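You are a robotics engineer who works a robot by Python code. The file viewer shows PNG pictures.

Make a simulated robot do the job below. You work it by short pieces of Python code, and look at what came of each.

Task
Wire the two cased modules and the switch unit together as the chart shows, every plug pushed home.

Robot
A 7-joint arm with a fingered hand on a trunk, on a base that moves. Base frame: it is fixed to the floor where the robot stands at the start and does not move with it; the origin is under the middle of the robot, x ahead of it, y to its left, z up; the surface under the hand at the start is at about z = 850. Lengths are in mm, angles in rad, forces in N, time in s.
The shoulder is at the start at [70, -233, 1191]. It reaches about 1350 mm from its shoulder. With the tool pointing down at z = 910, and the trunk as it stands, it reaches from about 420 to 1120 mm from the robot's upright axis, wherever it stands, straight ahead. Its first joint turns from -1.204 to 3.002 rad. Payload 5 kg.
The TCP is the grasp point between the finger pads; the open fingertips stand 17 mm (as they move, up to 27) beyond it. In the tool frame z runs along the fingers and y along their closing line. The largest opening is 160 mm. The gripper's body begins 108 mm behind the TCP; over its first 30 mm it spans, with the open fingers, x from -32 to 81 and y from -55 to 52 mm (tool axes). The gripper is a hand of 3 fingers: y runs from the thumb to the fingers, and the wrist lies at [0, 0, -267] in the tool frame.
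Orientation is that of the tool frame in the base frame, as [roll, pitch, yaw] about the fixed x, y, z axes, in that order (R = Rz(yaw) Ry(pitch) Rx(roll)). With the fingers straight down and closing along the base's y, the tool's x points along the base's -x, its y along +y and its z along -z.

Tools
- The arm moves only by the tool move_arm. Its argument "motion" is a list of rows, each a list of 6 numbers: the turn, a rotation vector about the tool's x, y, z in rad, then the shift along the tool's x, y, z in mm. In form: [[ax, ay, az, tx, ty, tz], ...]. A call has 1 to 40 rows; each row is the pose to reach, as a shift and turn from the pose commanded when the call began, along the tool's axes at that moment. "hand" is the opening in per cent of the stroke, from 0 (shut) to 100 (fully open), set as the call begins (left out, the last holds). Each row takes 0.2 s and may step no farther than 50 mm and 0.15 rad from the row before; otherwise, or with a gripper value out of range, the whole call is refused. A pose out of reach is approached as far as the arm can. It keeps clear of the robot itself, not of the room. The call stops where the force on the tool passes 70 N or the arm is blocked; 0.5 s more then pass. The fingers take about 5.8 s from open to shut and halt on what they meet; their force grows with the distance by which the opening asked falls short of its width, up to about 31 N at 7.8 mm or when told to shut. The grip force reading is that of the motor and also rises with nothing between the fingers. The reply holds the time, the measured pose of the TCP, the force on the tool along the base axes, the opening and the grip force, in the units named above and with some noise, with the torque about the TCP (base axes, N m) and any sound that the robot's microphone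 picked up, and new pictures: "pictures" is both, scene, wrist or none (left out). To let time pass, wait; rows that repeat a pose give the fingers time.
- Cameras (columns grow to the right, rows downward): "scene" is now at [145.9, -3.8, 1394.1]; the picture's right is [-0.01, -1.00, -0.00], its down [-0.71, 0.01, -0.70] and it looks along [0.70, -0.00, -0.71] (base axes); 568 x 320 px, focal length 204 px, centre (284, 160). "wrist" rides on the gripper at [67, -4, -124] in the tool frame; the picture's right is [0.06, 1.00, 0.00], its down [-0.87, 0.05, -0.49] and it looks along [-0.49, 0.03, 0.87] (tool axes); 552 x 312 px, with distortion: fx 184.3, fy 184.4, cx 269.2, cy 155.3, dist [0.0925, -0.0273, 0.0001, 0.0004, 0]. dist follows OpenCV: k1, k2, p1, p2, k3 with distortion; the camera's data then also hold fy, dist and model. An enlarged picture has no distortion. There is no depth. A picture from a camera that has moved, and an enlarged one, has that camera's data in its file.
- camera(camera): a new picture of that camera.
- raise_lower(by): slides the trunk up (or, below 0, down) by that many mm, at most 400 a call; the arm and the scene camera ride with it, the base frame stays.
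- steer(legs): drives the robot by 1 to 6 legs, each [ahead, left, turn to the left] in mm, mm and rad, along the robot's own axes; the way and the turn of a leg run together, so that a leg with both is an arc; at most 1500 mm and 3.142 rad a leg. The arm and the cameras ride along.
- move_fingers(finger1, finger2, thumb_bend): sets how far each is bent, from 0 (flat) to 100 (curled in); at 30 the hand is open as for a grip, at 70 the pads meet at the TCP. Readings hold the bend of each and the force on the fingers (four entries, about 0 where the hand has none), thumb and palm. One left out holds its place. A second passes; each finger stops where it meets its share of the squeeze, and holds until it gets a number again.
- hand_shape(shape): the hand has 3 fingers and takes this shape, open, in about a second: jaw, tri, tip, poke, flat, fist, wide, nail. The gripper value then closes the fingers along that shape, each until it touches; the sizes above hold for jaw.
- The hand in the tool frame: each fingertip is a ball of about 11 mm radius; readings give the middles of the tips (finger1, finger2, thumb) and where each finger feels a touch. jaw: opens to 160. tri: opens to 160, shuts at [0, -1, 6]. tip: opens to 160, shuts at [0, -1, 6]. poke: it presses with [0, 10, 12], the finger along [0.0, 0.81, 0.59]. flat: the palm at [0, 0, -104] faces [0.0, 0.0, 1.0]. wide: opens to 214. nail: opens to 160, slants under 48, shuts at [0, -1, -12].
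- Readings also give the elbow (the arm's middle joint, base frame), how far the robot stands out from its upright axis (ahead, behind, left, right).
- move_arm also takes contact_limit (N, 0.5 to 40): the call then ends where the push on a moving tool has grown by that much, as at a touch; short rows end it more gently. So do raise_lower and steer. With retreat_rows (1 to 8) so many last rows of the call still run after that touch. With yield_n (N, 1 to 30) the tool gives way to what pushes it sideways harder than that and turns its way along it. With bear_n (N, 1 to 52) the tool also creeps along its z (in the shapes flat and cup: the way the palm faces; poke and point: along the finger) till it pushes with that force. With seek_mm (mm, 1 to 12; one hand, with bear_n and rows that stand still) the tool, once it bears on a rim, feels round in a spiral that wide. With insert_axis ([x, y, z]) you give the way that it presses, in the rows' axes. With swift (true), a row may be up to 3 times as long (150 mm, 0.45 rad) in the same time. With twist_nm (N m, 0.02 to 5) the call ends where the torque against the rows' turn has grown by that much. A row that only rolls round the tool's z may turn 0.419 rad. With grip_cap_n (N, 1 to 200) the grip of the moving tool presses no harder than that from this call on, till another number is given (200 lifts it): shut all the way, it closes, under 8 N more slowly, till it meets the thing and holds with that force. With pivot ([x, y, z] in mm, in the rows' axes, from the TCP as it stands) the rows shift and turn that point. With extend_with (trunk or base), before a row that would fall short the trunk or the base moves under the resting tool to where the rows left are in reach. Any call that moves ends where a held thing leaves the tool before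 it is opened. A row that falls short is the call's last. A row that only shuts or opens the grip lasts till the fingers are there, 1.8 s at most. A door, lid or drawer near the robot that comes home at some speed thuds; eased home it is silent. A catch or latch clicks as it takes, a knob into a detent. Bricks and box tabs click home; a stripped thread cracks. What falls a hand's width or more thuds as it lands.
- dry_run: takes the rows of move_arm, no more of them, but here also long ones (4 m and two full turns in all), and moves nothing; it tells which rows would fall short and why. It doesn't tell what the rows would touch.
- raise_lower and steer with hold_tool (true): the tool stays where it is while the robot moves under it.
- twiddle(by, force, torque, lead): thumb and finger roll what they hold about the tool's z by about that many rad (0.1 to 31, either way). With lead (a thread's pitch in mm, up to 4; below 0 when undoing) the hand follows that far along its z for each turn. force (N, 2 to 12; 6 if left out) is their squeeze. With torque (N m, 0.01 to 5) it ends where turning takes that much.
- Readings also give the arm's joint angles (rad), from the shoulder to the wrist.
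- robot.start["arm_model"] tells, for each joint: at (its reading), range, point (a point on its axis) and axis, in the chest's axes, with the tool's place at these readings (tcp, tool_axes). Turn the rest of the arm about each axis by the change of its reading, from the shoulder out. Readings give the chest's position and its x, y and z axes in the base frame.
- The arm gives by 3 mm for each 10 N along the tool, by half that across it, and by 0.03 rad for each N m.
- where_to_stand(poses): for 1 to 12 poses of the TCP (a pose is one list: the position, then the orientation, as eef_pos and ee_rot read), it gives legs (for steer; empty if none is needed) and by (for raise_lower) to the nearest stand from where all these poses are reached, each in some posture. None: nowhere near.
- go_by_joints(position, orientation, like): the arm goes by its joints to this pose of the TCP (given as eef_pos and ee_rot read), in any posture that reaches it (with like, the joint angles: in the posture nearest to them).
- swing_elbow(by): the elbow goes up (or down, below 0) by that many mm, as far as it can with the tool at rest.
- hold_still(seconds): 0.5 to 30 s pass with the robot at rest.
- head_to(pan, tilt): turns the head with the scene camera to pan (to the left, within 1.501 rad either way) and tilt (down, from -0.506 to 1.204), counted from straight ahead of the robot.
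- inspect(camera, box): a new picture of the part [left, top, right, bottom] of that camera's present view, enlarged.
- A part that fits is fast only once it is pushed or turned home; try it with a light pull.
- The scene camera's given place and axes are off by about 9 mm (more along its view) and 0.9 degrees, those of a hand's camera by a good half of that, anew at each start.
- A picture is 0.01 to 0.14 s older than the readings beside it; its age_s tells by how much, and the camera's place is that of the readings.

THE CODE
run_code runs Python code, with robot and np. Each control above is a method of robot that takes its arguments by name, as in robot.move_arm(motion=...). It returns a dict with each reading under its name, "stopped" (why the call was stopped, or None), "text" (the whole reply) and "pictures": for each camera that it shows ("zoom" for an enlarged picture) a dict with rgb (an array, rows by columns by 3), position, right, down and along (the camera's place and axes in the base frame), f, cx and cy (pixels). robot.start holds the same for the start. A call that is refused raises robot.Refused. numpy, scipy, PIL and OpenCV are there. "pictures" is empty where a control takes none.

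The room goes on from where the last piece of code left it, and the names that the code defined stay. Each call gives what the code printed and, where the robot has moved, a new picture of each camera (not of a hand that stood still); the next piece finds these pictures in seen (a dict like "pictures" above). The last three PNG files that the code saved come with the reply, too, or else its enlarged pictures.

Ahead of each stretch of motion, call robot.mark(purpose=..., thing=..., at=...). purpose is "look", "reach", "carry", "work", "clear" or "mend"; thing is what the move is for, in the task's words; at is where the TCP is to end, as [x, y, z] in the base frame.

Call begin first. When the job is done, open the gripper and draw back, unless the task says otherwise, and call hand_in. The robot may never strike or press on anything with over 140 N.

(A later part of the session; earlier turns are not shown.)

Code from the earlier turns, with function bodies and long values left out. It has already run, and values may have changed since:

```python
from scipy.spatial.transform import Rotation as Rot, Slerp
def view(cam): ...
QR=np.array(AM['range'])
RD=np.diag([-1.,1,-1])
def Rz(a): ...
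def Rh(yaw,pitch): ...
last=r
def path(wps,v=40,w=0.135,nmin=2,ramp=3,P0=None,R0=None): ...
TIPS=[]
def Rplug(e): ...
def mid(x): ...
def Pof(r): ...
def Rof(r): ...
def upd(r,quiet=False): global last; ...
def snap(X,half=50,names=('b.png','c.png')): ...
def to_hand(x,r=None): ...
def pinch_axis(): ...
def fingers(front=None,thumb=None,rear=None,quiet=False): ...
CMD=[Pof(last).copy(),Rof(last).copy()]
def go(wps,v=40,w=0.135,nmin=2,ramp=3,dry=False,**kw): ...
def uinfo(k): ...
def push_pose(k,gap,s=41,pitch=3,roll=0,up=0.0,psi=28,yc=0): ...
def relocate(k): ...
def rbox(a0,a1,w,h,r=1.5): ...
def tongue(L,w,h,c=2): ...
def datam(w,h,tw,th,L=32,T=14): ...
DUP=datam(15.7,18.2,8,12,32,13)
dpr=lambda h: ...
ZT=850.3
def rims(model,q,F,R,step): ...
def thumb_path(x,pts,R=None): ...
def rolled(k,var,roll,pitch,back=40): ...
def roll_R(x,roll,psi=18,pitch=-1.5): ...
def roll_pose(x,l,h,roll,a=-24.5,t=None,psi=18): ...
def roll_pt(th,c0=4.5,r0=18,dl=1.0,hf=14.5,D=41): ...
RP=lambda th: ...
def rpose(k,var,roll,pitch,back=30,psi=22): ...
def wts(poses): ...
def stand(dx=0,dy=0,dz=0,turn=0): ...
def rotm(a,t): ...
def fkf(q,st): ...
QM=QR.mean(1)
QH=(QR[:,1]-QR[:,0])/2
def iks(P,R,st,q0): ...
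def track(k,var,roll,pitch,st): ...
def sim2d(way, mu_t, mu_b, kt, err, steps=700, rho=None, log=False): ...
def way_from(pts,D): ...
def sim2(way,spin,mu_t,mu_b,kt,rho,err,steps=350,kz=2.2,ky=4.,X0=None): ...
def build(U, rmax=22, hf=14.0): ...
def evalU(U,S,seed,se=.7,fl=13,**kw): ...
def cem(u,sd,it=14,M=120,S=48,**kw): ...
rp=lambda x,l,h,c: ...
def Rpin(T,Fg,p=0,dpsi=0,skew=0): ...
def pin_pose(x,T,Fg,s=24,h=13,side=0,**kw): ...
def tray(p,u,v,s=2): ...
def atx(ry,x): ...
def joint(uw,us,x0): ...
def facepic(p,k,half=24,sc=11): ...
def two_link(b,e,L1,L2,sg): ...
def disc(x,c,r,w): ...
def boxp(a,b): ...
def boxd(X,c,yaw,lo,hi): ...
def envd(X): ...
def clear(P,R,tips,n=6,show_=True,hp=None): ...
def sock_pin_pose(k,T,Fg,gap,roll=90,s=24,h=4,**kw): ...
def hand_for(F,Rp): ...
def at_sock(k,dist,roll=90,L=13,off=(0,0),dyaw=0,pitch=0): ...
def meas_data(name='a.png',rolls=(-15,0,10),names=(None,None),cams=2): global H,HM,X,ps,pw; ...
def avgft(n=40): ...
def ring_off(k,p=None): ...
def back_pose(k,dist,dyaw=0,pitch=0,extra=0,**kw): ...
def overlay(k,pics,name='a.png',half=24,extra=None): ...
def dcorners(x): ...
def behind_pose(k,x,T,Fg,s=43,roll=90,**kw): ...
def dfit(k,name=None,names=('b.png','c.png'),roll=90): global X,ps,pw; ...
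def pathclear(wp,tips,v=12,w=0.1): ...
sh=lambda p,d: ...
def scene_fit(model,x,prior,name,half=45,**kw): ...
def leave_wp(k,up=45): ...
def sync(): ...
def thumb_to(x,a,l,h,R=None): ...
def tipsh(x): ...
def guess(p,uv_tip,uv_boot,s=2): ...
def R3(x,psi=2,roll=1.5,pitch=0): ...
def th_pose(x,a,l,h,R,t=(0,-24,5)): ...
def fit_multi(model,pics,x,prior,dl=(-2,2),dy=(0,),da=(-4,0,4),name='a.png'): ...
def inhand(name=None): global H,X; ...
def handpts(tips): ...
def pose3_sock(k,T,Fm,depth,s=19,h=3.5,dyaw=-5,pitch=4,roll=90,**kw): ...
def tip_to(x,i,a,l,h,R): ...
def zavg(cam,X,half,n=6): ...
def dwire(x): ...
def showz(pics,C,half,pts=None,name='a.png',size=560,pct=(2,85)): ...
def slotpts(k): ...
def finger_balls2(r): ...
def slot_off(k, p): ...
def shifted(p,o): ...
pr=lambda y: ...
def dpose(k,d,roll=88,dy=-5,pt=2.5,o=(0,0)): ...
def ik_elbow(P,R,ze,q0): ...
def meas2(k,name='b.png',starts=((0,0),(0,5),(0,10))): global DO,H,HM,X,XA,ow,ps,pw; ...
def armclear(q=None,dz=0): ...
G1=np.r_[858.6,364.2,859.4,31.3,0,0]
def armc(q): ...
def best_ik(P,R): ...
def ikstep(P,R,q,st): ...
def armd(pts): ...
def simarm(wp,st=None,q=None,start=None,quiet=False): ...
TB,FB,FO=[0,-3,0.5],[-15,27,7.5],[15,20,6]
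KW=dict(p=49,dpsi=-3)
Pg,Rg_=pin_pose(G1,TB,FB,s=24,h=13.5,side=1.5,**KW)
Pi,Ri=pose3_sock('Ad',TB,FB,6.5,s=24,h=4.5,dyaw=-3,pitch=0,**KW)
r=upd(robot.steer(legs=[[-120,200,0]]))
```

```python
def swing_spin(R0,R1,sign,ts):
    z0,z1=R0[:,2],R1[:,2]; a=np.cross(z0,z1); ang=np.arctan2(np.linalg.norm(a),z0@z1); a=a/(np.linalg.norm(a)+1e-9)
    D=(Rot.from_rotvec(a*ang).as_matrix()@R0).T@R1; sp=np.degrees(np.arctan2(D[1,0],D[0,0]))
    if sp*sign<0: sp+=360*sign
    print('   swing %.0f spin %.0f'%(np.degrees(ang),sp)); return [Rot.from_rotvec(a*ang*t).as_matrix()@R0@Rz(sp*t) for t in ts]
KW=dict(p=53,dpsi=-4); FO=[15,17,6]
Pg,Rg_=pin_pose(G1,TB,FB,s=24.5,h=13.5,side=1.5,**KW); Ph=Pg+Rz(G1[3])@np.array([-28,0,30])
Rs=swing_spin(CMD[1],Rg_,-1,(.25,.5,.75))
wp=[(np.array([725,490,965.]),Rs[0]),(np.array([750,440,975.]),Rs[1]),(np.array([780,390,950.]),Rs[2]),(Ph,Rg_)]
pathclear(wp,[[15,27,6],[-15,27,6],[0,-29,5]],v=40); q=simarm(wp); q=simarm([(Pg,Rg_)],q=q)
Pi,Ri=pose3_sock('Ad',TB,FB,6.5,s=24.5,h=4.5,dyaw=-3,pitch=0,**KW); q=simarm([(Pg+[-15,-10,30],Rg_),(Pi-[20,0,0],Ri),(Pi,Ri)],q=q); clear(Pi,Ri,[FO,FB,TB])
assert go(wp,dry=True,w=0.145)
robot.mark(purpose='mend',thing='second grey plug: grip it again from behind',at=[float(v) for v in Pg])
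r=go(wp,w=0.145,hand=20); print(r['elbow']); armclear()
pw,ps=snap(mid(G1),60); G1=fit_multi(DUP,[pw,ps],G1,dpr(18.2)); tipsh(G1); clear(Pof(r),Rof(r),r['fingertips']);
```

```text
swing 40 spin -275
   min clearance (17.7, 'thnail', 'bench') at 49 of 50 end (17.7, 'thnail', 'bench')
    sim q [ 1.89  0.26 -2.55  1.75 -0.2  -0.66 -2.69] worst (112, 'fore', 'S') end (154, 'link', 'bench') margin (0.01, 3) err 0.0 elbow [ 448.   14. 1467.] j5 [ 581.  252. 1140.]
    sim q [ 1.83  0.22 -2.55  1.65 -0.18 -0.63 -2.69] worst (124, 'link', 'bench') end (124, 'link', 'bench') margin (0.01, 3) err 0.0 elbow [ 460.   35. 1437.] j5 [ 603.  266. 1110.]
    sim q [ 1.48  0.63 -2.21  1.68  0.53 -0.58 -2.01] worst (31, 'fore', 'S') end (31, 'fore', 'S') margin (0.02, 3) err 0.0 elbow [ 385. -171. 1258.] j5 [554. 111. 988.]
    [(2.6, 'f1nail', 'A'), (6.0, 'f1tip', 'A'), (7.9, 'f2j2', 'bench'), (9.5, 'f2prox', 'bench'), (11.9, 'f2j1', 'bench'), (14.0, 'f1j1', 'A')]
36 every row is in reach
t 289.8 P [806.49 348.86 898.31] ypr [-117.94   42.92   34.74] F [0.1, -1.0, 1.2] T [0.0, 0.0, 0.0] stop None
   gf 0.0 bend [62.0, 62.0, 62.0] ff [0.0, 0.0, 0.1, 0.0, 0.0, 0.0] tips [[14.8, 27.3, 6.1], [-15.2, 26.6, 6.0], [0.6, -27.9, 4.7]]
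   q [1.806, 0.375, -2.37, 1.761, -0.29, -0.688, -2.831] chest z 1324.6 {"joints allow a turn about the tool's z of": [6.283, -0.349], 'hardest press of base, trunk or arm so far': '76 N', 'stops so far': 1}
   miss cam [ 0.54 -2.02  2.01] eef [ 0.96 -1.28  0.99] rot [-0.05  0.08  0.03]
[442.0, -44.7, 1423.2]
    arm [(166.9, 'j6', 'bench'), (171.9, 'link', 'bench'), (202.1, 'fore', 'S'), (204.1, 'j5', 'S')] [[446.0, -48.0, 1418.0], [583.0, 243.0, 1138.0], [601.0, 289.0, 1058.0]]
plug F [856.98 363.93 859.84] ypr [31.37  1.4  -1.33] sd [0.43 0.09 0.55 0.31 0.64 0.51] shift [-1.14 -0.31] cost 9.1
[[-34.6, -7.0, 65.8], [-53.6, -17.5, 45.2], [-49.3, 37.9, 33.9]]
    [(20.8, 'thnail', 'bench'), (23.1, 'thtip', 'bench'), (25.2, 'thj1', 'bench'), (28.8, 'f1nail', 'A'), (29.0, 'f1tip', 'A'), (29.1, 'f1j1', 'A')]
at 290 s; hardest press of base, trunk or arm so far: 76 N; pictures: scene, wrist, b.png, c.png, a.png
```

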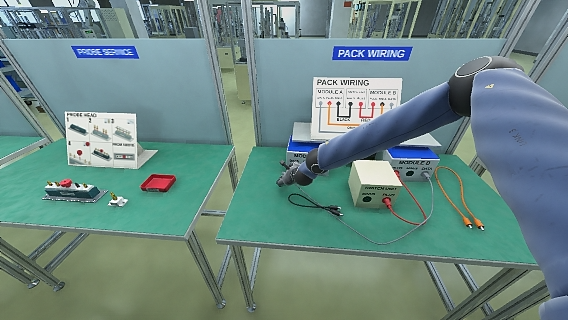

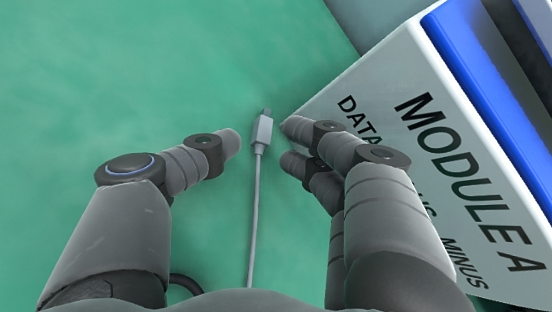

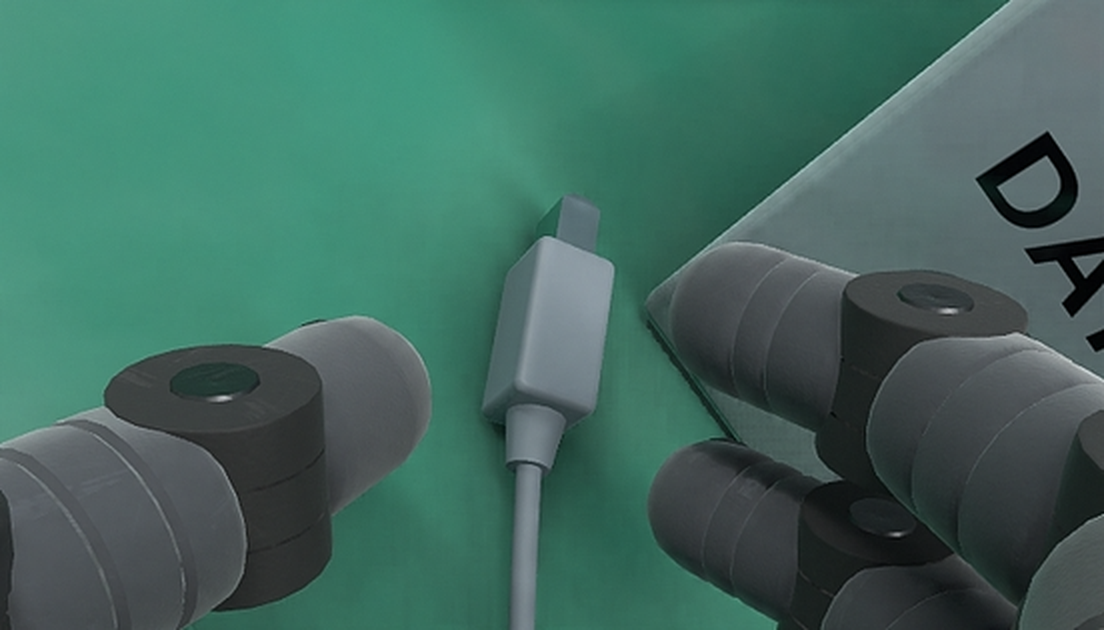

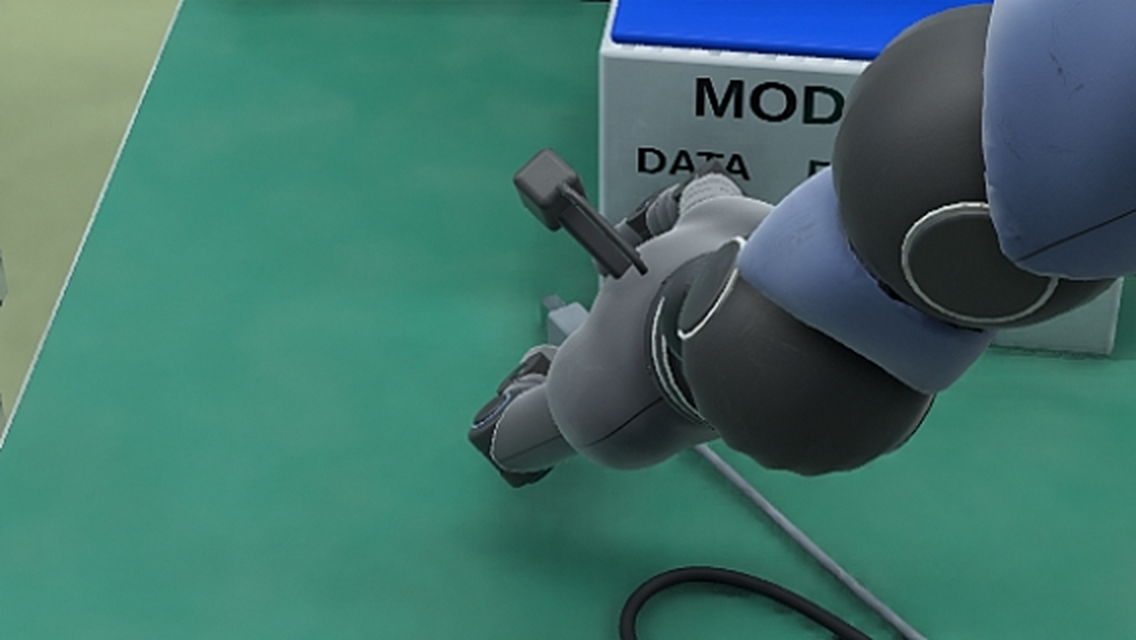

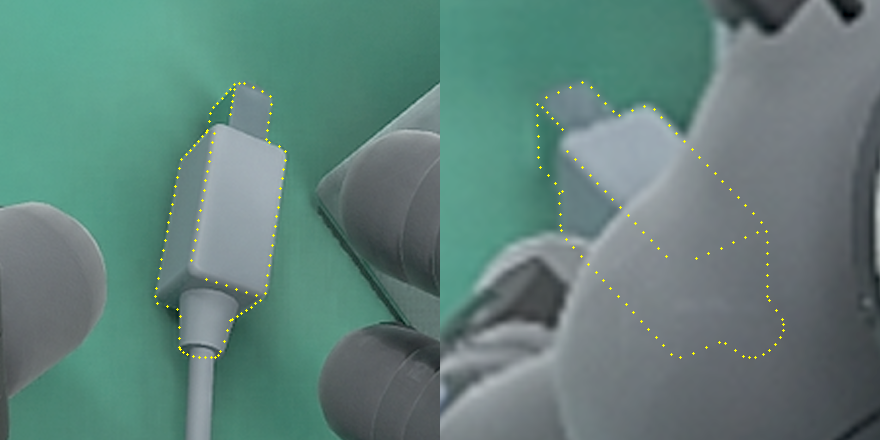

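```python
r=fingers(front=67,rear=57.5,thumb=74.8)
r=go([pin_pose(G1,TB,FB,s=25,h=21,side=3.5,**KW)],v=9,ramp=2)
pw,ps=snap(mid(G1),55,('b.png',None)); G1=fit_multi(DUP,[pw],G1,lambda y:np.array([(y[2]-ZT-9.1)/.4,y[4]/2,y[5]/1.5]),da=(0,),dl=(0,)); tipsh(G1); clear(Pof(r),Rof(r),r['fingertips'],8);
```

```text
t 290.9 P [806.48 348.95 898.31] ypr [-117.94   42.91   34.74] F [-0.7, 0.1, 0.2] T [0.01, 0.0, 0.01] stop None
   gf 0.0 bend [67.0, 57.0, 74.0] ff [0.0, 0.0, 0.1, 0.1, 0.0, 0.1] tips [[15.4, 16.8, 5.8], [-15.0, 35.6, 6.1], [0.0, -3.9, 1.1]]
   q [1.806, 0.375, -2.368, 1.761, -0.291, -0.688, -2.829] chest z 1324.6 {'mean force': [0.2, -0.17, -0.17], 'hardest press of base, trunk or arm so far': '76 N', 'stops so far': 1}
t 292.3 P [826.21 366.47 874.72] ypr [-117.88   42.88   34.86] F [-1.0, -1.0, -0.1] T [0.01, 0.02, 0.0] stop None
   gf 0.1 bend [67.0, 57.0, 74.0] ff [0.1, 0.0, 0.0, 0.0, 0.0, 0.0] tips [[15.4, 16.8, 5.8], [-15.0, 35.6, 6.1], [0.0, -3.9, 1.1]]
   q [1.763, 0.333, -2.365, 1.684, -0.278, -0.67, -2.836] chest z 1324.6 {"joints allow a turn about the tool's z of": [6.283, -0.349], 'hardest press of base, trunk or arm so far': '76 N', 'stops so far': 1}
   miss cam [-0.58 -0.1   0.91] eef [-0.78 -0.37  1.19] rot [-0.13  0.02 -0.08]
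plug F [857.27 363.83 859.4 ] ypr [30.94  1.61 -1.14] sd [0.32 0.17 0.38 0.56 0.87 0.92] shift [] cost 2.4
[[-9.6, 7.7, 38.4], [-26.7, -20.8, 25.5], [-24.8, 21.5, 22.1]]
    [(9.2, 'thj1', 'bench'), (10.4, 'thnail', 'bench'), (11.3, 'thtip', 'bench'), (13.0, 'f2nail', 'A'), (13.8, 'f2nail', 'bench'), (13.9, 'thj2', 'bench'), (14.0, 'f2tip', 'A'), (15.6, 'f2tip', 'bench')]
at 292 s; hardest press of base, trunk or arm so far: 76 N; pictures: scene, wrist, b.png, a.png
```

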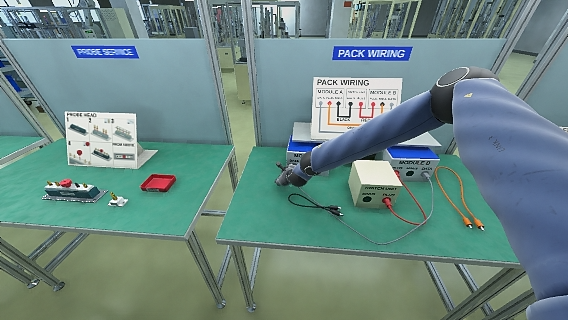

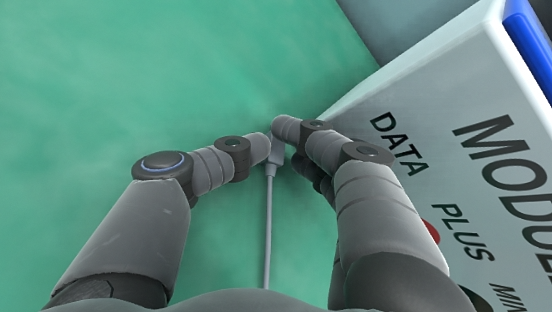

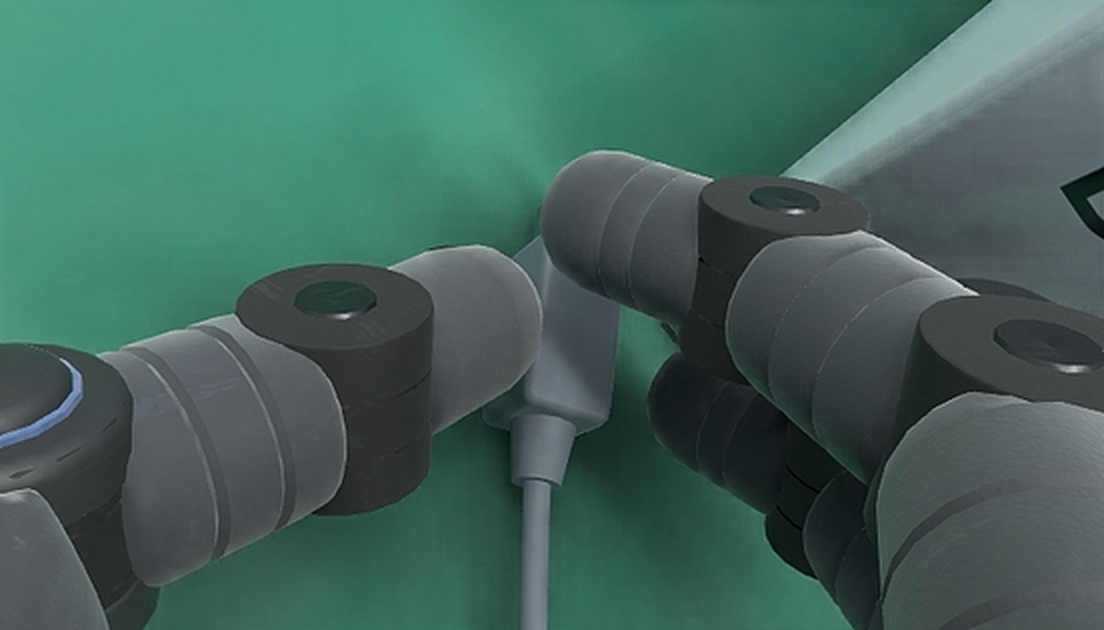

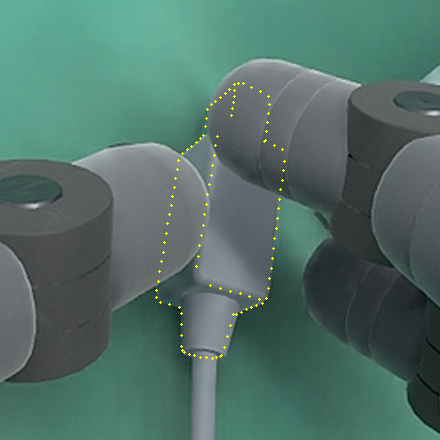

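```python
G1=np.r_[857.3,363.9,859.4,31.3,0,0]; CMD[0]=Pof(last).copy()
r=go([tip_to(G1,2,-24.5,19.3,13.2,CMD[1])],v=3,w=0.05,ramp=1,contact_limit=3); tipsh(G1)
r=fingers(front=62,rear=65.5,thumb=77); tipsh(G1)
pw,ps=snap(mid(G1),55,('b.png',None))
X=fit_multi(DUP,[pw],G1,lambda y:np.array([(y[2]-ZT-9.3)/.8,y[4]/3,y[5]/8]),da=(0,),dl=(-2,0,2),dy=(-4,0,4)); H=to_hand(X); HM=pinch_axis()[1]
print([(H[1].T@(np.array(t)-H[0])).round(1).tolist() for t in last['fingertips']])
```

```text
t 293.3 P [829.68 363.9  866.62] ypr [-117.78   42.91   34.96] F [0.2, -0.2, 1.9] T [-0.01, -0.1, 0.02] stop None
   gf 1.2 bend [67.0, 57.0, 74.0] ff [2.0, 0.0, 0.0, 0.0, 0.0, 0.1] tips [[15.4, 16.8, 5.8], [-15.0, 35.6, 6.1], [0.0, -3.9, 1.1]]
   q [1.752, 0.332, -2.37, 1.67, -0.262, -0.668, -2.847] chest z 1324.6 {'touch': [[8.5, 14.8, 18.1], None, None], "joints allow a turn about the tool's z of": [6.283, -0.175], 'hardest press of base, trunk or arm so far': '76 N', 'stops so far': 1}
   miss cam [ 2.06 -0.68  0.83] eef [ 1.08 -1.07  0.21] rot [-0.1  -0.06 -0.03]
[[-8.0, 3.8, 30.4], [-25.2, -24.7, 17.4], [-23.1, 17.6, 14.0]]
t 294.5 P [829.2  363.82 866.64] ypr [-117.74   42.87   35.  ] F [-0.3, 1.3, 1.3] T [-0.04, -0.04, 0.02] stop None
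   gf 3.7 bend [63.0, 59.0, 74.0] ff [0.0, 3.4, 0.1, 0.0, 3.9, 0.0] tips [[15.6, 24.9, 5.9], [-14.4, 30.9, 7.9], [-0.5, 1.5, 0.3]]
   q [1.752, 0.332, -2.37, 1.672, -0.262, -0.668, -2.847] chest z 1324.6 {'mean force': [0.12, 0.03, 0.93], 'touch': [None, [-11.0, 23.4, 6.0], [-4.3, 9.3, 1.8]], 'hardest press of base, trunk or arm so far': '76 N', 'stops so far': 1}
[[-7.5, -3.3, 33.9], [-24.3, -20.4, 14.8], [-24.0, 12.9, 16.5]]
plug F [860.05 361.99 859.66] ypr [31.67  1.48 -1.1 ] sd [0.5  0.12 0.63 0.49 0.79 1.02] shift [] cost 2.6
[[-8.3, -0.6, 24.7], [-25.6, -17.3, 5.8], [-25.1, 16.0, 8.1]]
at 295 s; hardest press of base, trunk or arm so far: 76 N; pictures: scene, wrist, b.png, a.png
```

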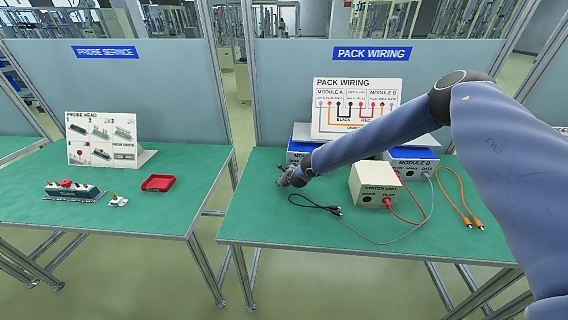

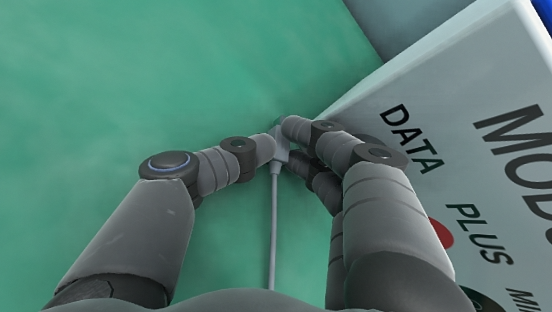

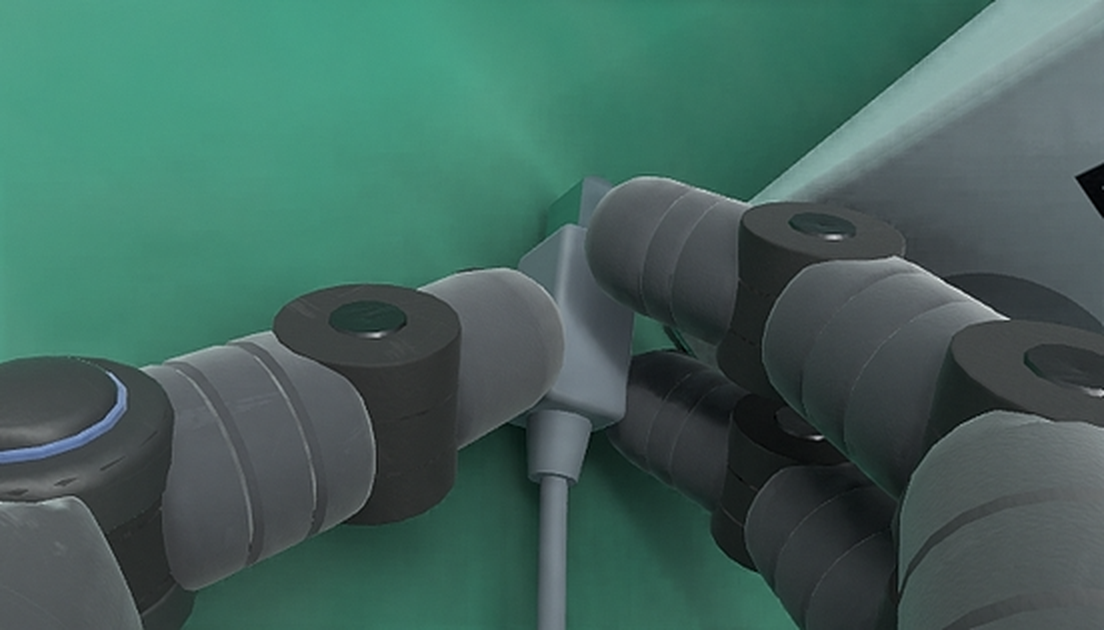

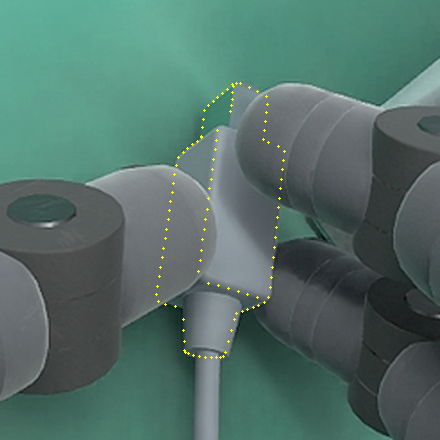

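```python
r=upd(robot.hold_still(seconds=0.5))
print(last['bend'],last['finger forces'],last['fingertips'])
tipsh(X)
pw,ps=snap(mid(X),60,('a.png','b.png'))
p=view('scene'); 
from PIL import Image
Image.fromarray(p['rgb']).resize((1136,640)).save('c.png')
```

```text
t 295.0 P [829.3  363.8  866.55] ypr [-117.73   42.86   35.01] F [-0.4, 0.3, 1.1] T [-0.04, -0.04, 0.01] stop None
   gf 3.4 bend [63.0, 59.0, 74.0] ff [0.0, 3.6, 0.0, 0.1, 4.1, 0.1] tips [[15.6, 24.9, 5.9], [-14.4, 30.9, 7.9], [-0.5, 1.5, 0.3]]
   q [1.752, 0.332, -2.37, 1.672, -0.262, -0.668, -2.847] chest z 1324.6 {'mean force': [-0.46, 0.27, 1.7], 'touch': [None, [-12.1, 22.3, 6.2], [-3.3, 10.3, 1.5]], 'hardest press of base, trunk or arm so far': '76 N', 'stops so far': 1}
[63.0, 59.0, 74.0] [0.0, 3.6, 0.0, 0.1, 4.1, 0.1] [[15.6, 24.9, 5.9], [-14.4, 30.9, 7.9], [-0.5, 1.5, 0.3]]
[[-8.8, -0.2, 33.8], [-25.7, -17.3, 14.7], [-25.2, 16.1, 16.4]]
at 295 s; hardest press of base, trunk or arm so far: 76 N; pictures: scene, wrist, a.png, b.png, c.png
```

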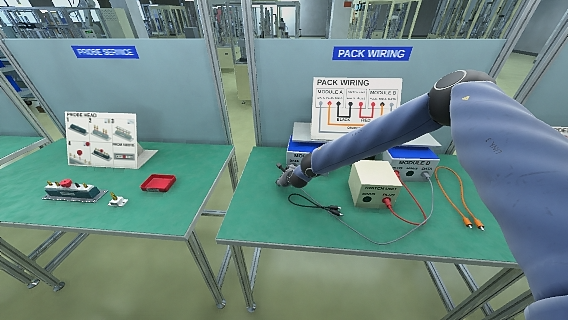

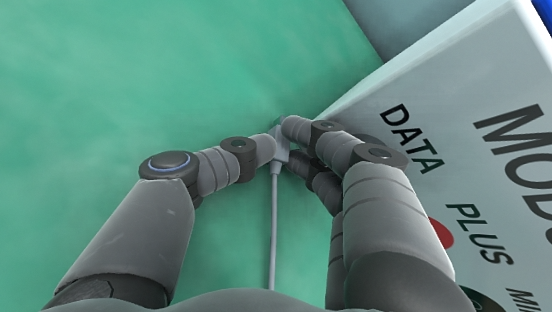

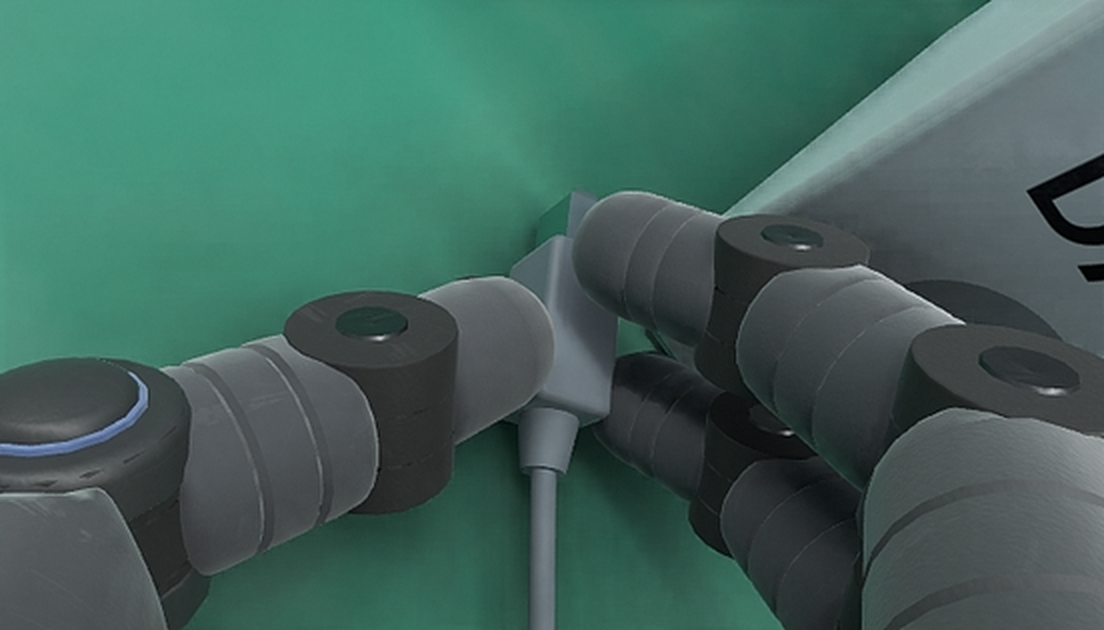

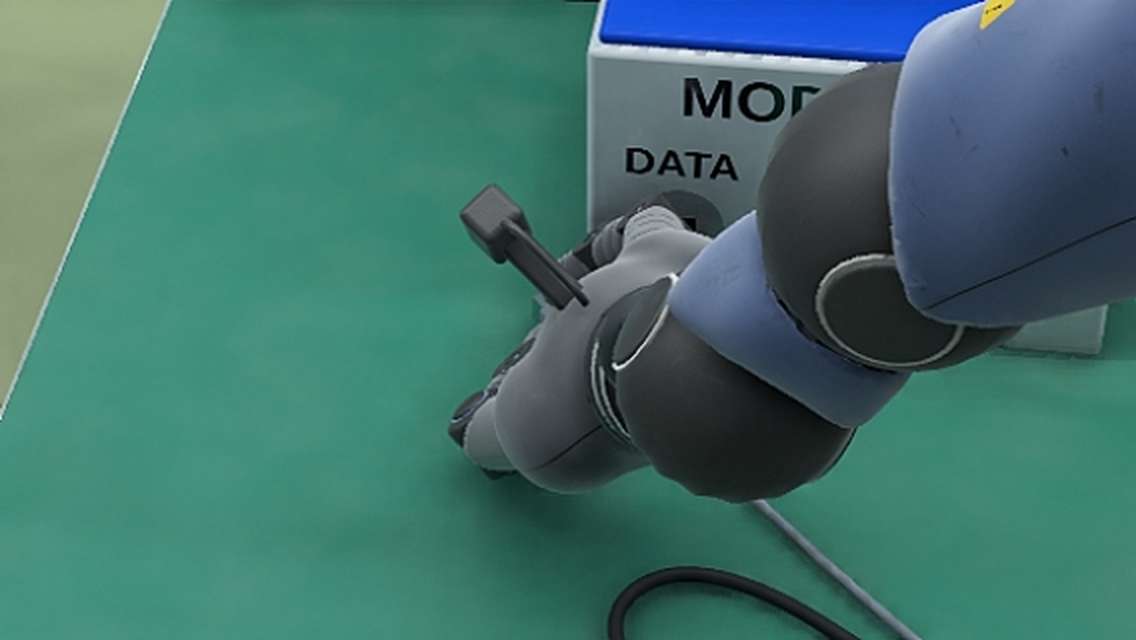

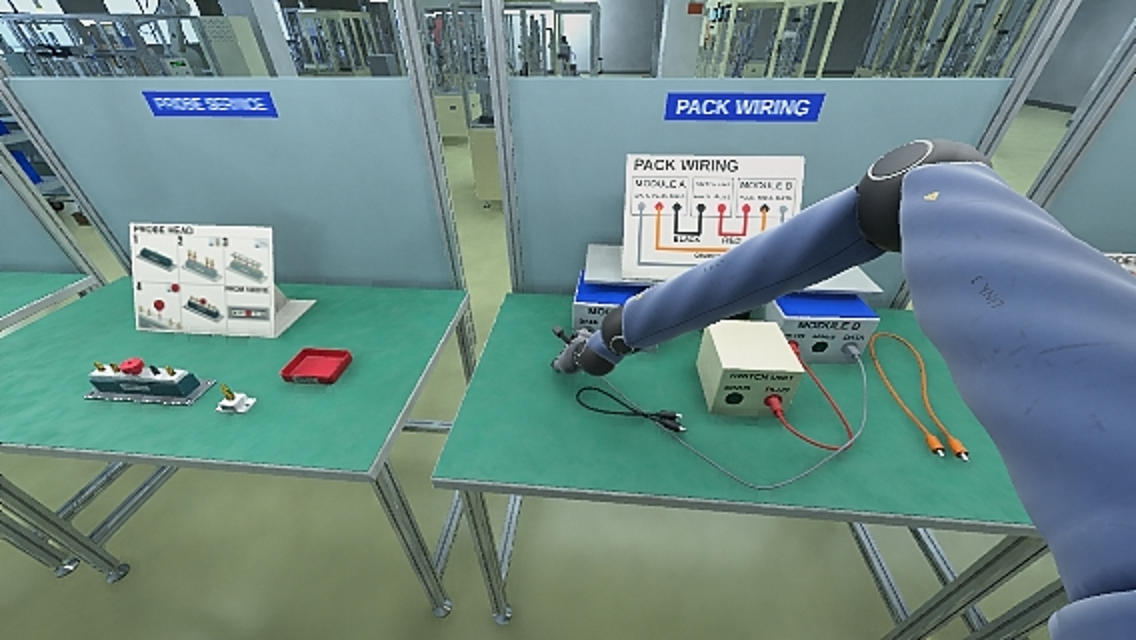

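```python
X_=X.copy(); H_=H
meas_data('a.png',rolls=(-10,0,10),cams=1)
print(X); tipsh(X)
clear(Pof(last),Rof(last),last['fingertips'],10)
print(Rof(last))
for t in last['touch']:
    if t is not None: print((Rplug(X[3:]).T@(Pof(last)+Rof(last)@np.array(t)-X[:3])).round(1))
```

```text
plug F [859.27 361.96 860.66] ypr [33.24  4.13 -0.97] sd [0.76 0.14 0.93 0.58 1.01 1.02] shift [] cost 2.6
score 2.24 tips in plug [array([-6.4, -0.8, 23.9]), array([-25.1, -17.1,   5.9]), array([-23.6,  16.2,   8. ])]
[859.27 361.96 860.66  33.24   4.13  -0.97]
[[-8.1, -0.4, 33.8], [-25.5, -17.0, 14.7], [-24.1, 16.4, 16.4]]
    [(2.0, 'thj1', 'bench'), (2.8, 'f2nail', 'bench'), (4.9, 'f2tip', 'bench'), (5.3, 'thnail', 'bench'), (5.5, 'thtip', 'bench'), (6.5, 'thj2', 'bench'), (9.6, 'f1j1', 'A'), (10.9, 'f1tip', 'A'), (10.9, 'thprox', 'bench'), (11.6, 'f2nail', 'A')]
[[ 0.34  0.54  0.77]
 [ 0.65 -0.73  0.23]
 [ 0.68  0.42 -0.6 ]]
[-25.5  -8.1   5. ]
[-23.9   7.    8.9]
at 295 s; hardest press of base, trunk or arm so far: 76 N; pictures: a.png
```

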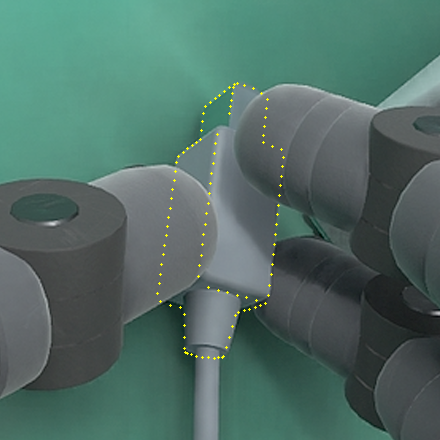

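```python
sync(); Pn=CMD[0]+[0,0,-2.6]
robot.mark(purpose='reach',thing='grey data plug',at=[float(v) for v in Pn])
r=go([(Pn,CMD[1])],v=1.5,ramp=0,contact_limit=7)
tipsh(X)
r=fingers(rear=66,thumb=79.5)
tipsh(X)
pw,ps=snap(mid(X),50,('a.png',None))
```

```text
t 295.7 P [829.88 366.51 865.1 ] ypr [-117.74   42.9    35.04] F [-0.9, 0.1, 4.0] T [-0.08, -0.09, -0.01] stop None
   gf 4.2 bend [63.0, 59.0, 74.0] ff [0.1, 3.6, 0.1, 0.1, 4.6, 0.0] tips [[15.6, 24.9, 5.9], [-14.4, 30.9, 7.9], [-0.1, 0.6, -1.2]]
   q [1.749, 0.33, -2.372, 1.669, -0.26, -0.67, -2.848] chest z 1324.7 {'touch': [None, [-11.7, 23.2, 6.1], [-3.0, 10.3, 0.8]], "joints allow a turn about the tool's z of": [6.283, -0.175], 'hardest press of base, trunk or arm so far': '76 N', 'stops so far': 1}
   miss cam [0.58 2.71 1.15] eef [-0.4   0.9   0.55] rot [ 0.03 -0.04 -0.03]
[[-6.2, 1.5, 32.4], [-23.6, -15.0, 13.3], [-23.0, 19.6, 15.7]]
t 296.6 P [828.88 364.94 863.58] ypr [-117.83   42.82   35.05] F [0.4, 0.4, 1.9] T [-0.05, -0.05, 0.02] stop None
   gf 4.7 bend [63.0, 59.0, 76.0] ff [0.1, 4.4, 0.0, 0.0, 4.3, 0.0] tips [[15.6, 24.9, 5.9], [-14.4, 30.9, 7.9], [-0.8, 2.7, -4.5]]
   q [1.749, 0.33, -2.372, 1.669, -0.26, -0.67, -2.848] chest z 1324.6 {'mean force': [0.1, 0.41, 3.26], 'touch': [None, [-12.6, 23.7, 5.4], [-4.0, 10.8, 0.3]], 'hardest press of base, trunk or arm so far': '76 N', 'stops so far': 1}
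[[-7.9, 0.8, 30.8], [-25.3, -15.8, 11.8], [-27.6, 17.5, 16.6]]
at 297 s; hardest press of base, trunk or arm so far: 76 N; pictures: scene, wrist, a.png
```

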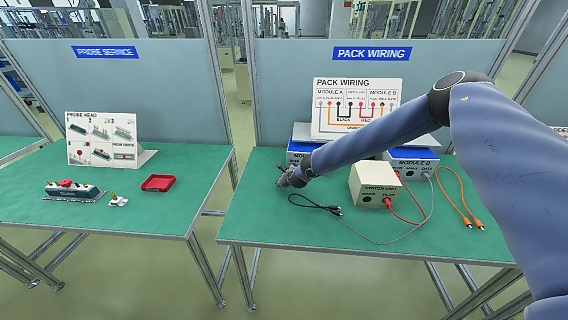

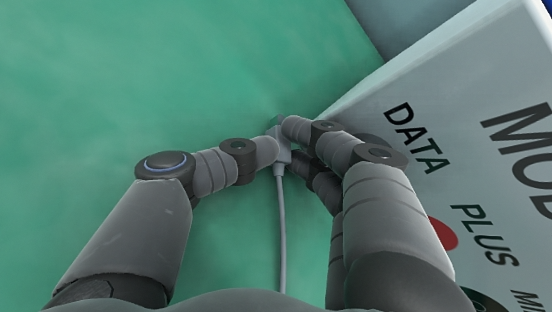

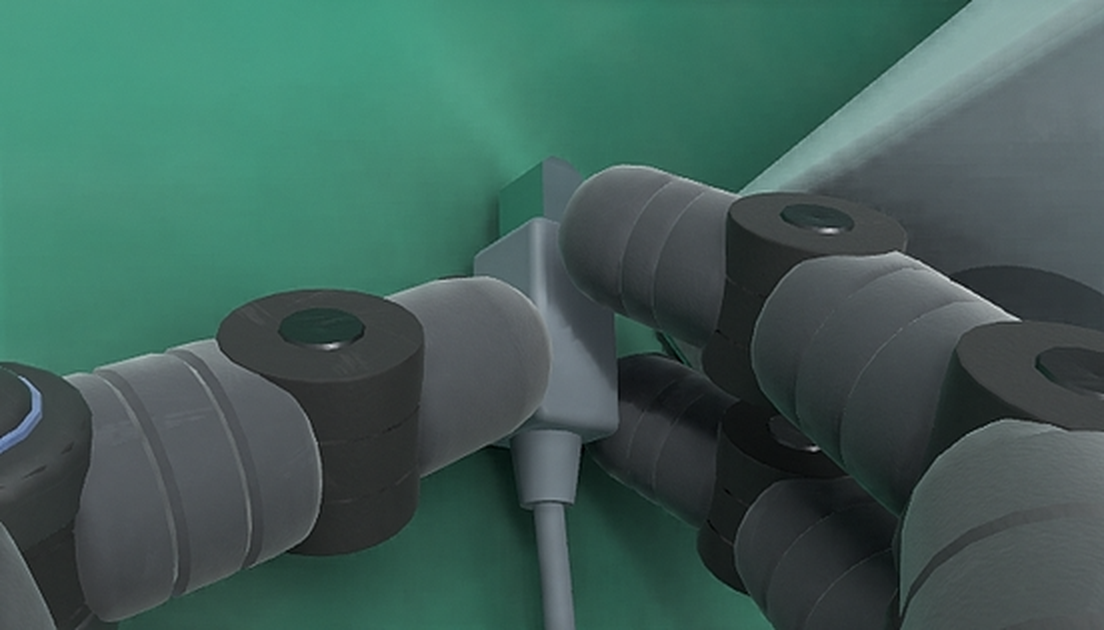

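```python
prev=None
for i,t in enumerate(TIPS):
    if t[0]=='fingers' and t[4]>2.5 and i>len(TIPS)-130:
        if prev is None or np.abs(np.array(t[2])-np.array(prev[2])).max()>0.6 or abs(t[4]-prev[4])>1.5: print(i,t); prev=t
print(len(TIPS))
```

```text
29 ('fingers', [67.0, 78.0, 66.0], [[15.8, 14.7, 6.8], [-14.8, -6.3, -7.9], [-0.3, -15.8, 2.2]], 20.2, 11.4)
30 ('fingers', [69.0, 78.0, 69.0], [[15.1, 13.5, 6.4], [-15.3, -5.5, -7.0], [0.6, -17.0, 5.6]], 19.4, 12.6)
31 ('fingers', [69.0, 78.0, 69.0], [[15.1, 13.5, 6.4], [-15.3, -5.5, -7.0], [-0.2, -15.6, 4.7]], 17.9, 13.5)
37 ('fingers', [71.0, 78.0, 68.0], [[14.5, 8.5, 6.1], [-14.6, -6.1, -7.2], [0.3, -18.4, 6.5]], 15.3, 5.1)
38 ('fingers', [71.0, 78.0, 69.0], [[15.5, 7.5, 6.6], [-14.6, -6.1, -7.2], [0.3, -18.4, 6.5]], 14.8, 5.9)
39 ('fingers', [70.0, 78.0, 68.0], [[15.1, 9.1, 6.0], [-14.6, -6.1, -7.2], [0.0, -16.8, 5.6]], 15.2, 11.7)
40 ('fingers', [70.0, 78.0, 68.0], [[15.1, 9.1, 6.0], [-14.6, -6.1, -7.2], [0.0, -16.8, 5.6]], 15.7, 9.1)
41 ('fingers', [70.0, 78.0, 68.0], [[14.6, 9.8, 5.9], [-14.6, -6.1, -7.2], [0.0, -16.8, 5.6]], 15.8, 10.9)
42 ('fingers', [70.0, 78.0, 68.0], [[15.4, 8.6, 6.1], [-14.6, -6.1, -7.2], [0.0, -16.8, 5.6]], 15.6, 7.9)
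43 ('fingers', [71.0, 78.0, 68.0], [[14.8, 10.1, 5.4], [-14.6, -6.1, -7.2], [0.2, -15.4, 4.8]], 15.0, 8.1)
44 ('fingers', [73.0, 78.0, 68.0], [[14.4, 4.7, 0.6], [-14.6, -6.1, -7.2], [0.0, -17.9, 6.3]], 13.1, 4.0)
50 ('fingers', [80.0, 71.0, 68.0], [[15.8, -9.9, -11.3], [-15.2, 9.3, 2.8], [0.0, -19.2, 7.3]], 10.8, 13.8)
56 ('fingers', [59.0, 62.0, 67.0], [[14.8, 32.4, 7.1], [-15.3, 26.0, 5.7], [-0.3, -21.5, 6.1]], 40.2, 3.4)
57 ('fingers', [59.0, 68.0, 65.0], [[14.3, 33.4, 5.6], [-14.7, 13.6, 8.3], [-0.3, -18.8, 3.1]], 39.2, 6.6)
58 ('fingers', [59.0, 64.0, 69.0], [[14.3, 33.4, 5.6], [-14.2, 21.5, 8.9], [-0.2, -9.4, 0.8]], 29.8, 22.0)
59 ('fingers', [59.0, 63.0, 68.0], [[14.3, 33.4, 5.6], [-15.4, 22.1, 9.6], [0.1, -7.8, -0.2]], 29.5, 15.4)
63 ('fingers', [59.0, 64.0, 70.0], [[14.8, 32.8, 6.4], [-15.5, 19.3, 9.4], [-0.5, -11.0, 5.5]], 31.7, 13.2)
66 ('fingers', [59.0, 65.0, 70.0], [[14.8, 32.8, 6.4], [-14.9, 18.8, 9.0], [-0.5, -11.0, 5.5]], 32.2, 15.7)
67 ('fingers', [59.0, 65.0, 70.0], [[14.8, 32.8, 6.4], [-14.9, 18.8, 9.0], [0.2, -9.6, 5.9]], 31.2, 12.3)
68 ('fingers', [59.0, 67.0, 70.0], [[14.8, 32.8, 6.4], [-14.9, 16.4, 8.0], [-0.1, -7.3, 4.8]], 28.2, 10.9)
74 ('fingers', [57.0, 67.0, 69.0], [[14.6, 36.2, 6.8], [-15.2, 15.1, 6.9], [0.1, -19.4, 8.4]], 41.9, 3.9)
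76 ('fingers', [57.0, 70.0, 69.0], [[15.6, 37.3, 6.9], [-15.3, 10.4, 7.4], [0.5, -12.0, 3.3]], 35.9, 2.7)
77 ('fingers', [57.0, 68.0, 70.0], [[15.6, 37.3, 6.9], [-14.7, 13.5, 7.3], [0.1, -12.9, 4.1]], 35.1, 6.2)
83 ('fingers', [67.0, 59.0, 70.0], [[14.1, 14.9, 9.0], [-14.4, 33.6, 6.0], [0.6, -14.1, 7.5]], 18.6, 10.2)
84 ('fingers', [67.0, 59.0, 70.0], [[14.1, 14.9, 9.0], [-14.4, 33.6, 6.0], [-0.1, -14.7, 7.9]], 18.6, 8.0)
97 ('fingers', [68.0, 62.0, 68.0], [[14.8, 15.6, 6.2], [-14.7, 27.1, 7.1], [-0.6, -15.9, 4.1]], 19.2, 3.4)
99 ('fingers', [52.0, 39.0, 68.0], [[15.1, 46.9, 6.7], [-14.6, 73.8, 3.9], [-0.6, -15.9, 4.1]], 49.1, 7.6)
103 ('fingers', [52.0, 39.0, 73.0], [[14.7, 46.1, 6.1], [-14.6, 71.6, 5.8], [-0.6, -0.2, -0.3]], 34.1, 3.7)
104 ('fingers', [60.0, 39.0, 72.0], [[15.2, 30.1, 9.4], [-14.6, 71.6, 5.8], [-0.2, 1.7, 0.4]], 18.2, 9.5)
105 ('fingers', [61.0, 39.0, 70.0], [[15.2, 28.0, 8.2], [-14.6, 71.6, 5.8], [-0.7, -2.3, 2.0]], 19.2, 5.6)
106 ('fingers', [60.0, 52.0, 75.0], [[15.2, 28.7, 7.7], [-14.8, 47.1, 6.1], [-0.5, 0.9, -4.0]], 18.8, 7.6)
115 ('fingers', [64.0, 52.0, 74.0], [[14.5, 23.4, 5.8], [-14.8, 47.1, 6.1], [-0.4, 1.5, -0.8]], 12.1, 11.4)
116 ('fingers', [64.0, 52.0, 76.0], [[15.1, 22.1, 6.1], [-14.8, 47.1, 6.1], [0.3, 0.2, -1.7]], 12.0, 12.3)
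117 ('fingers', [64.0, 52.0, 78.0], [[15.1, 22.1, 6.1], [-14.8, 47.1, 6.1], [-0.4, -1.1, 0.7]], 12.8, 4.3)
118 ('fingers', [64.0, 52.0, 72.0], [[15.5, 22.4, 7.5], [-14.8, 47.1, 6.1], [-0.2, 0.1, 1.6]], 12.3, 7.2)
119 ('fingers', [65.0, 52.0, 68.0], [[15.6, 21.9, 5.6], [-14.8, 47.1, 6.1], [-0.2, -7.9, -1.6]], 18.9, 7.2)
122 ('fingers', [70.0, 57.0, 70.0], [[15.3, 11.5, 7.1], [-14.9, 37.2, 6.0], [0.6, -11.7, 4.8]], 12.8, 3.6)
123 ('fingers', [69.0, 57.0, 70.0], [[14.8, 13.3, 7.0], [-14.9, 37.2, 6.0], [0.6, -11.7, 4.8]], 14.3, 4.0)
124 ('fingers', [69.0, 57.0, 70.0], [[15.0, 11.8, 5.8], [-14.9, 37.2, 6.0], [-0.2, -13.1, 4.8]], 14.2, 10.4)
130 ('fingers', [67.0, 59.0, 65.0], [[15.7, 16.0, 8.9], [-14.5, 31.8, 5.4], [0.1, -17.5, 1.1]], 21.7, 7.3)
142 ('fingers', [77.0, 78.0, 59.0], [[15.3, -4.0, -5.4], [-14.6, -3.9, -5.7], [0.9, -35.9, 5.5]], 22.5, 9.4)
143 ('fingers', [78.0, 78.0, 59.0], [[15.5, -5.0, -6.6], [-14.3, -4.9, -6.6], [-0.1, -37.0, 6.8]], 22.6, 9.2)
145 ('fingers', [78.0, 78.0, 59.0], [[14.8, -6.0, -7.4], [-15.4, -5.8, -8.2], [0.9, -37.9, 6.8]], 23.4, 10.8)
146 ('fingers', [80.0, 80.0, 38.0], [[14.2, -9.0, -9.7], [-14.8, -8.9, -9.9], [-0.2, -39.7, 8.0]], 24.0, 11.7)
154 ('fingers', [63.0, 59.0, 74.0], [[15.6, 24.9, 5.9], [-14.4, 30.9, 7.9], [-0.5, 1.5, 0.3]], 14.6, 3.7)
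156 ('fingers', [63.0, 59.0, 74.0], [[15.6, 24.9, 5.9], [-14.4, 30.9, 7.9], [-0.1, 0.6, -1.2]], 13.8, 4.2)
157 ('fingers', [63.0, 59.0, 76.0], [[15.6, 24.9, 5.9], [-14.4, 30.9, 7.9], [-0.8, 2.7, -4.5]], 13.8, 4.7)
158
at 297 s; hardest press of base, trunk or arm so far: 76 N; pictures: none, as the robot has not moved
```

```python
r=go([(CMD[0]+[0,0,0.3],CMD[1])],v=3,ramp=0,nmin=1,grip_cap_n=200)
r=fingers(rear=65.3,thumb=77.5)
tipsh(X)
meas_data('b.png',rolls=(-10,0,10),cams=1,names=('a.png',None))
print(X); tipsh(X)
def touches():
    for t in last['touch']:
        if t is not None: print('touch in plug',(H[1].T@(np.array(t)-H[0])).round(1))
touches()
```

```text
t 296.9 P [828.88 364.96 863.47] ypr [-117.82   42.83   35.04] F [0.9, -0.4, 2.3] T [-0.09, -0.03, 0.0] stop None
   gf 4.3 bend [63.0, 59.0, 76.0] ff [0.0, 4.4, 0.0, 0.0, 4.4, 0.0] tips [[15.6, 24.9, 5.9], [-14.4, 30.9, 7.9], [-0.8, 2.7, -4.5]]
   q [1.749, 0.33, -2.372, 1.669, -0.258, -0.67, -2.848] chest z 1324.6 {'touch': [None, [-12.2, 23.4, 5.3], [-4.1, 10.8, 0.7]], "joints allow a turn about the tool's z of": [6.283, -0.175], 'hardest press of base, trunk or arm so far': '76 N', 'stops so far': 1}
   miss cam [-0.42  1.16 -0.78] eef [ 0.1  -0.2   0.05] rot [-0.04 -0.01 -0.11]
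t 297.8 P [829.6  365.43 866.38] ypr [-117.6    42.85   35.15] F [-0.2, -1.2, 5.1] T [-0.12, -0.05, 0.03] stop None
   gf 8.4 bend [63.0, 61.0, 71.0] ff [0.0, 8.5, 0.0, 0.0, 7.7, 0.1] tips [[15.6, 24.9, 5.9], [-14.6, 27.0, 7.4], [0.5, -2.1, 1.7]]
   q [1.751, 0.33, -2.372, 1.669, -0.258, -0.67, -2.848] chest z 1323.8 {'mean force': [-0.11, -0.53, 4.2], 'touch': [None, [-12.9, 20.8, 8.0], [-4.0, 6.7, 3.3]], 'hardest press of base, trunk or arm so far': '76 N', 'stops so far': 1}
[[-7.0, 0.8, 33.7], [-25.1, -12.2, 13.1], [-21.4, 20.9, 14.5]]
plug F [859.18 364.33 860.74] ypr [31.04  4.72 -2.84] sd [0.79 0.14 0.97 0.53 1.01 0.97] shift [] cost 4.0
score 2.30 tips in plug [array([-6.2, -2.7, 23.7]), array([-25.4, -15.4,   4. ]), array([-22.9,  17.6,   6.9])]
[859.18 364.33 860.74  31.04   4.72  -2.84]
[[-8.2, -1.5, 33.7], [-25.7, -15.2, 13.1], [-23.3, 17.9, 14.5]]
touch in plug [-24.6  -9.2   2.4]
touch in plug [-23.7   7.7   6.1]
at 298 s; hardest press of base, trunk or arm so far: 76 N; pictures: scene, wrist, a.png, b.png
```

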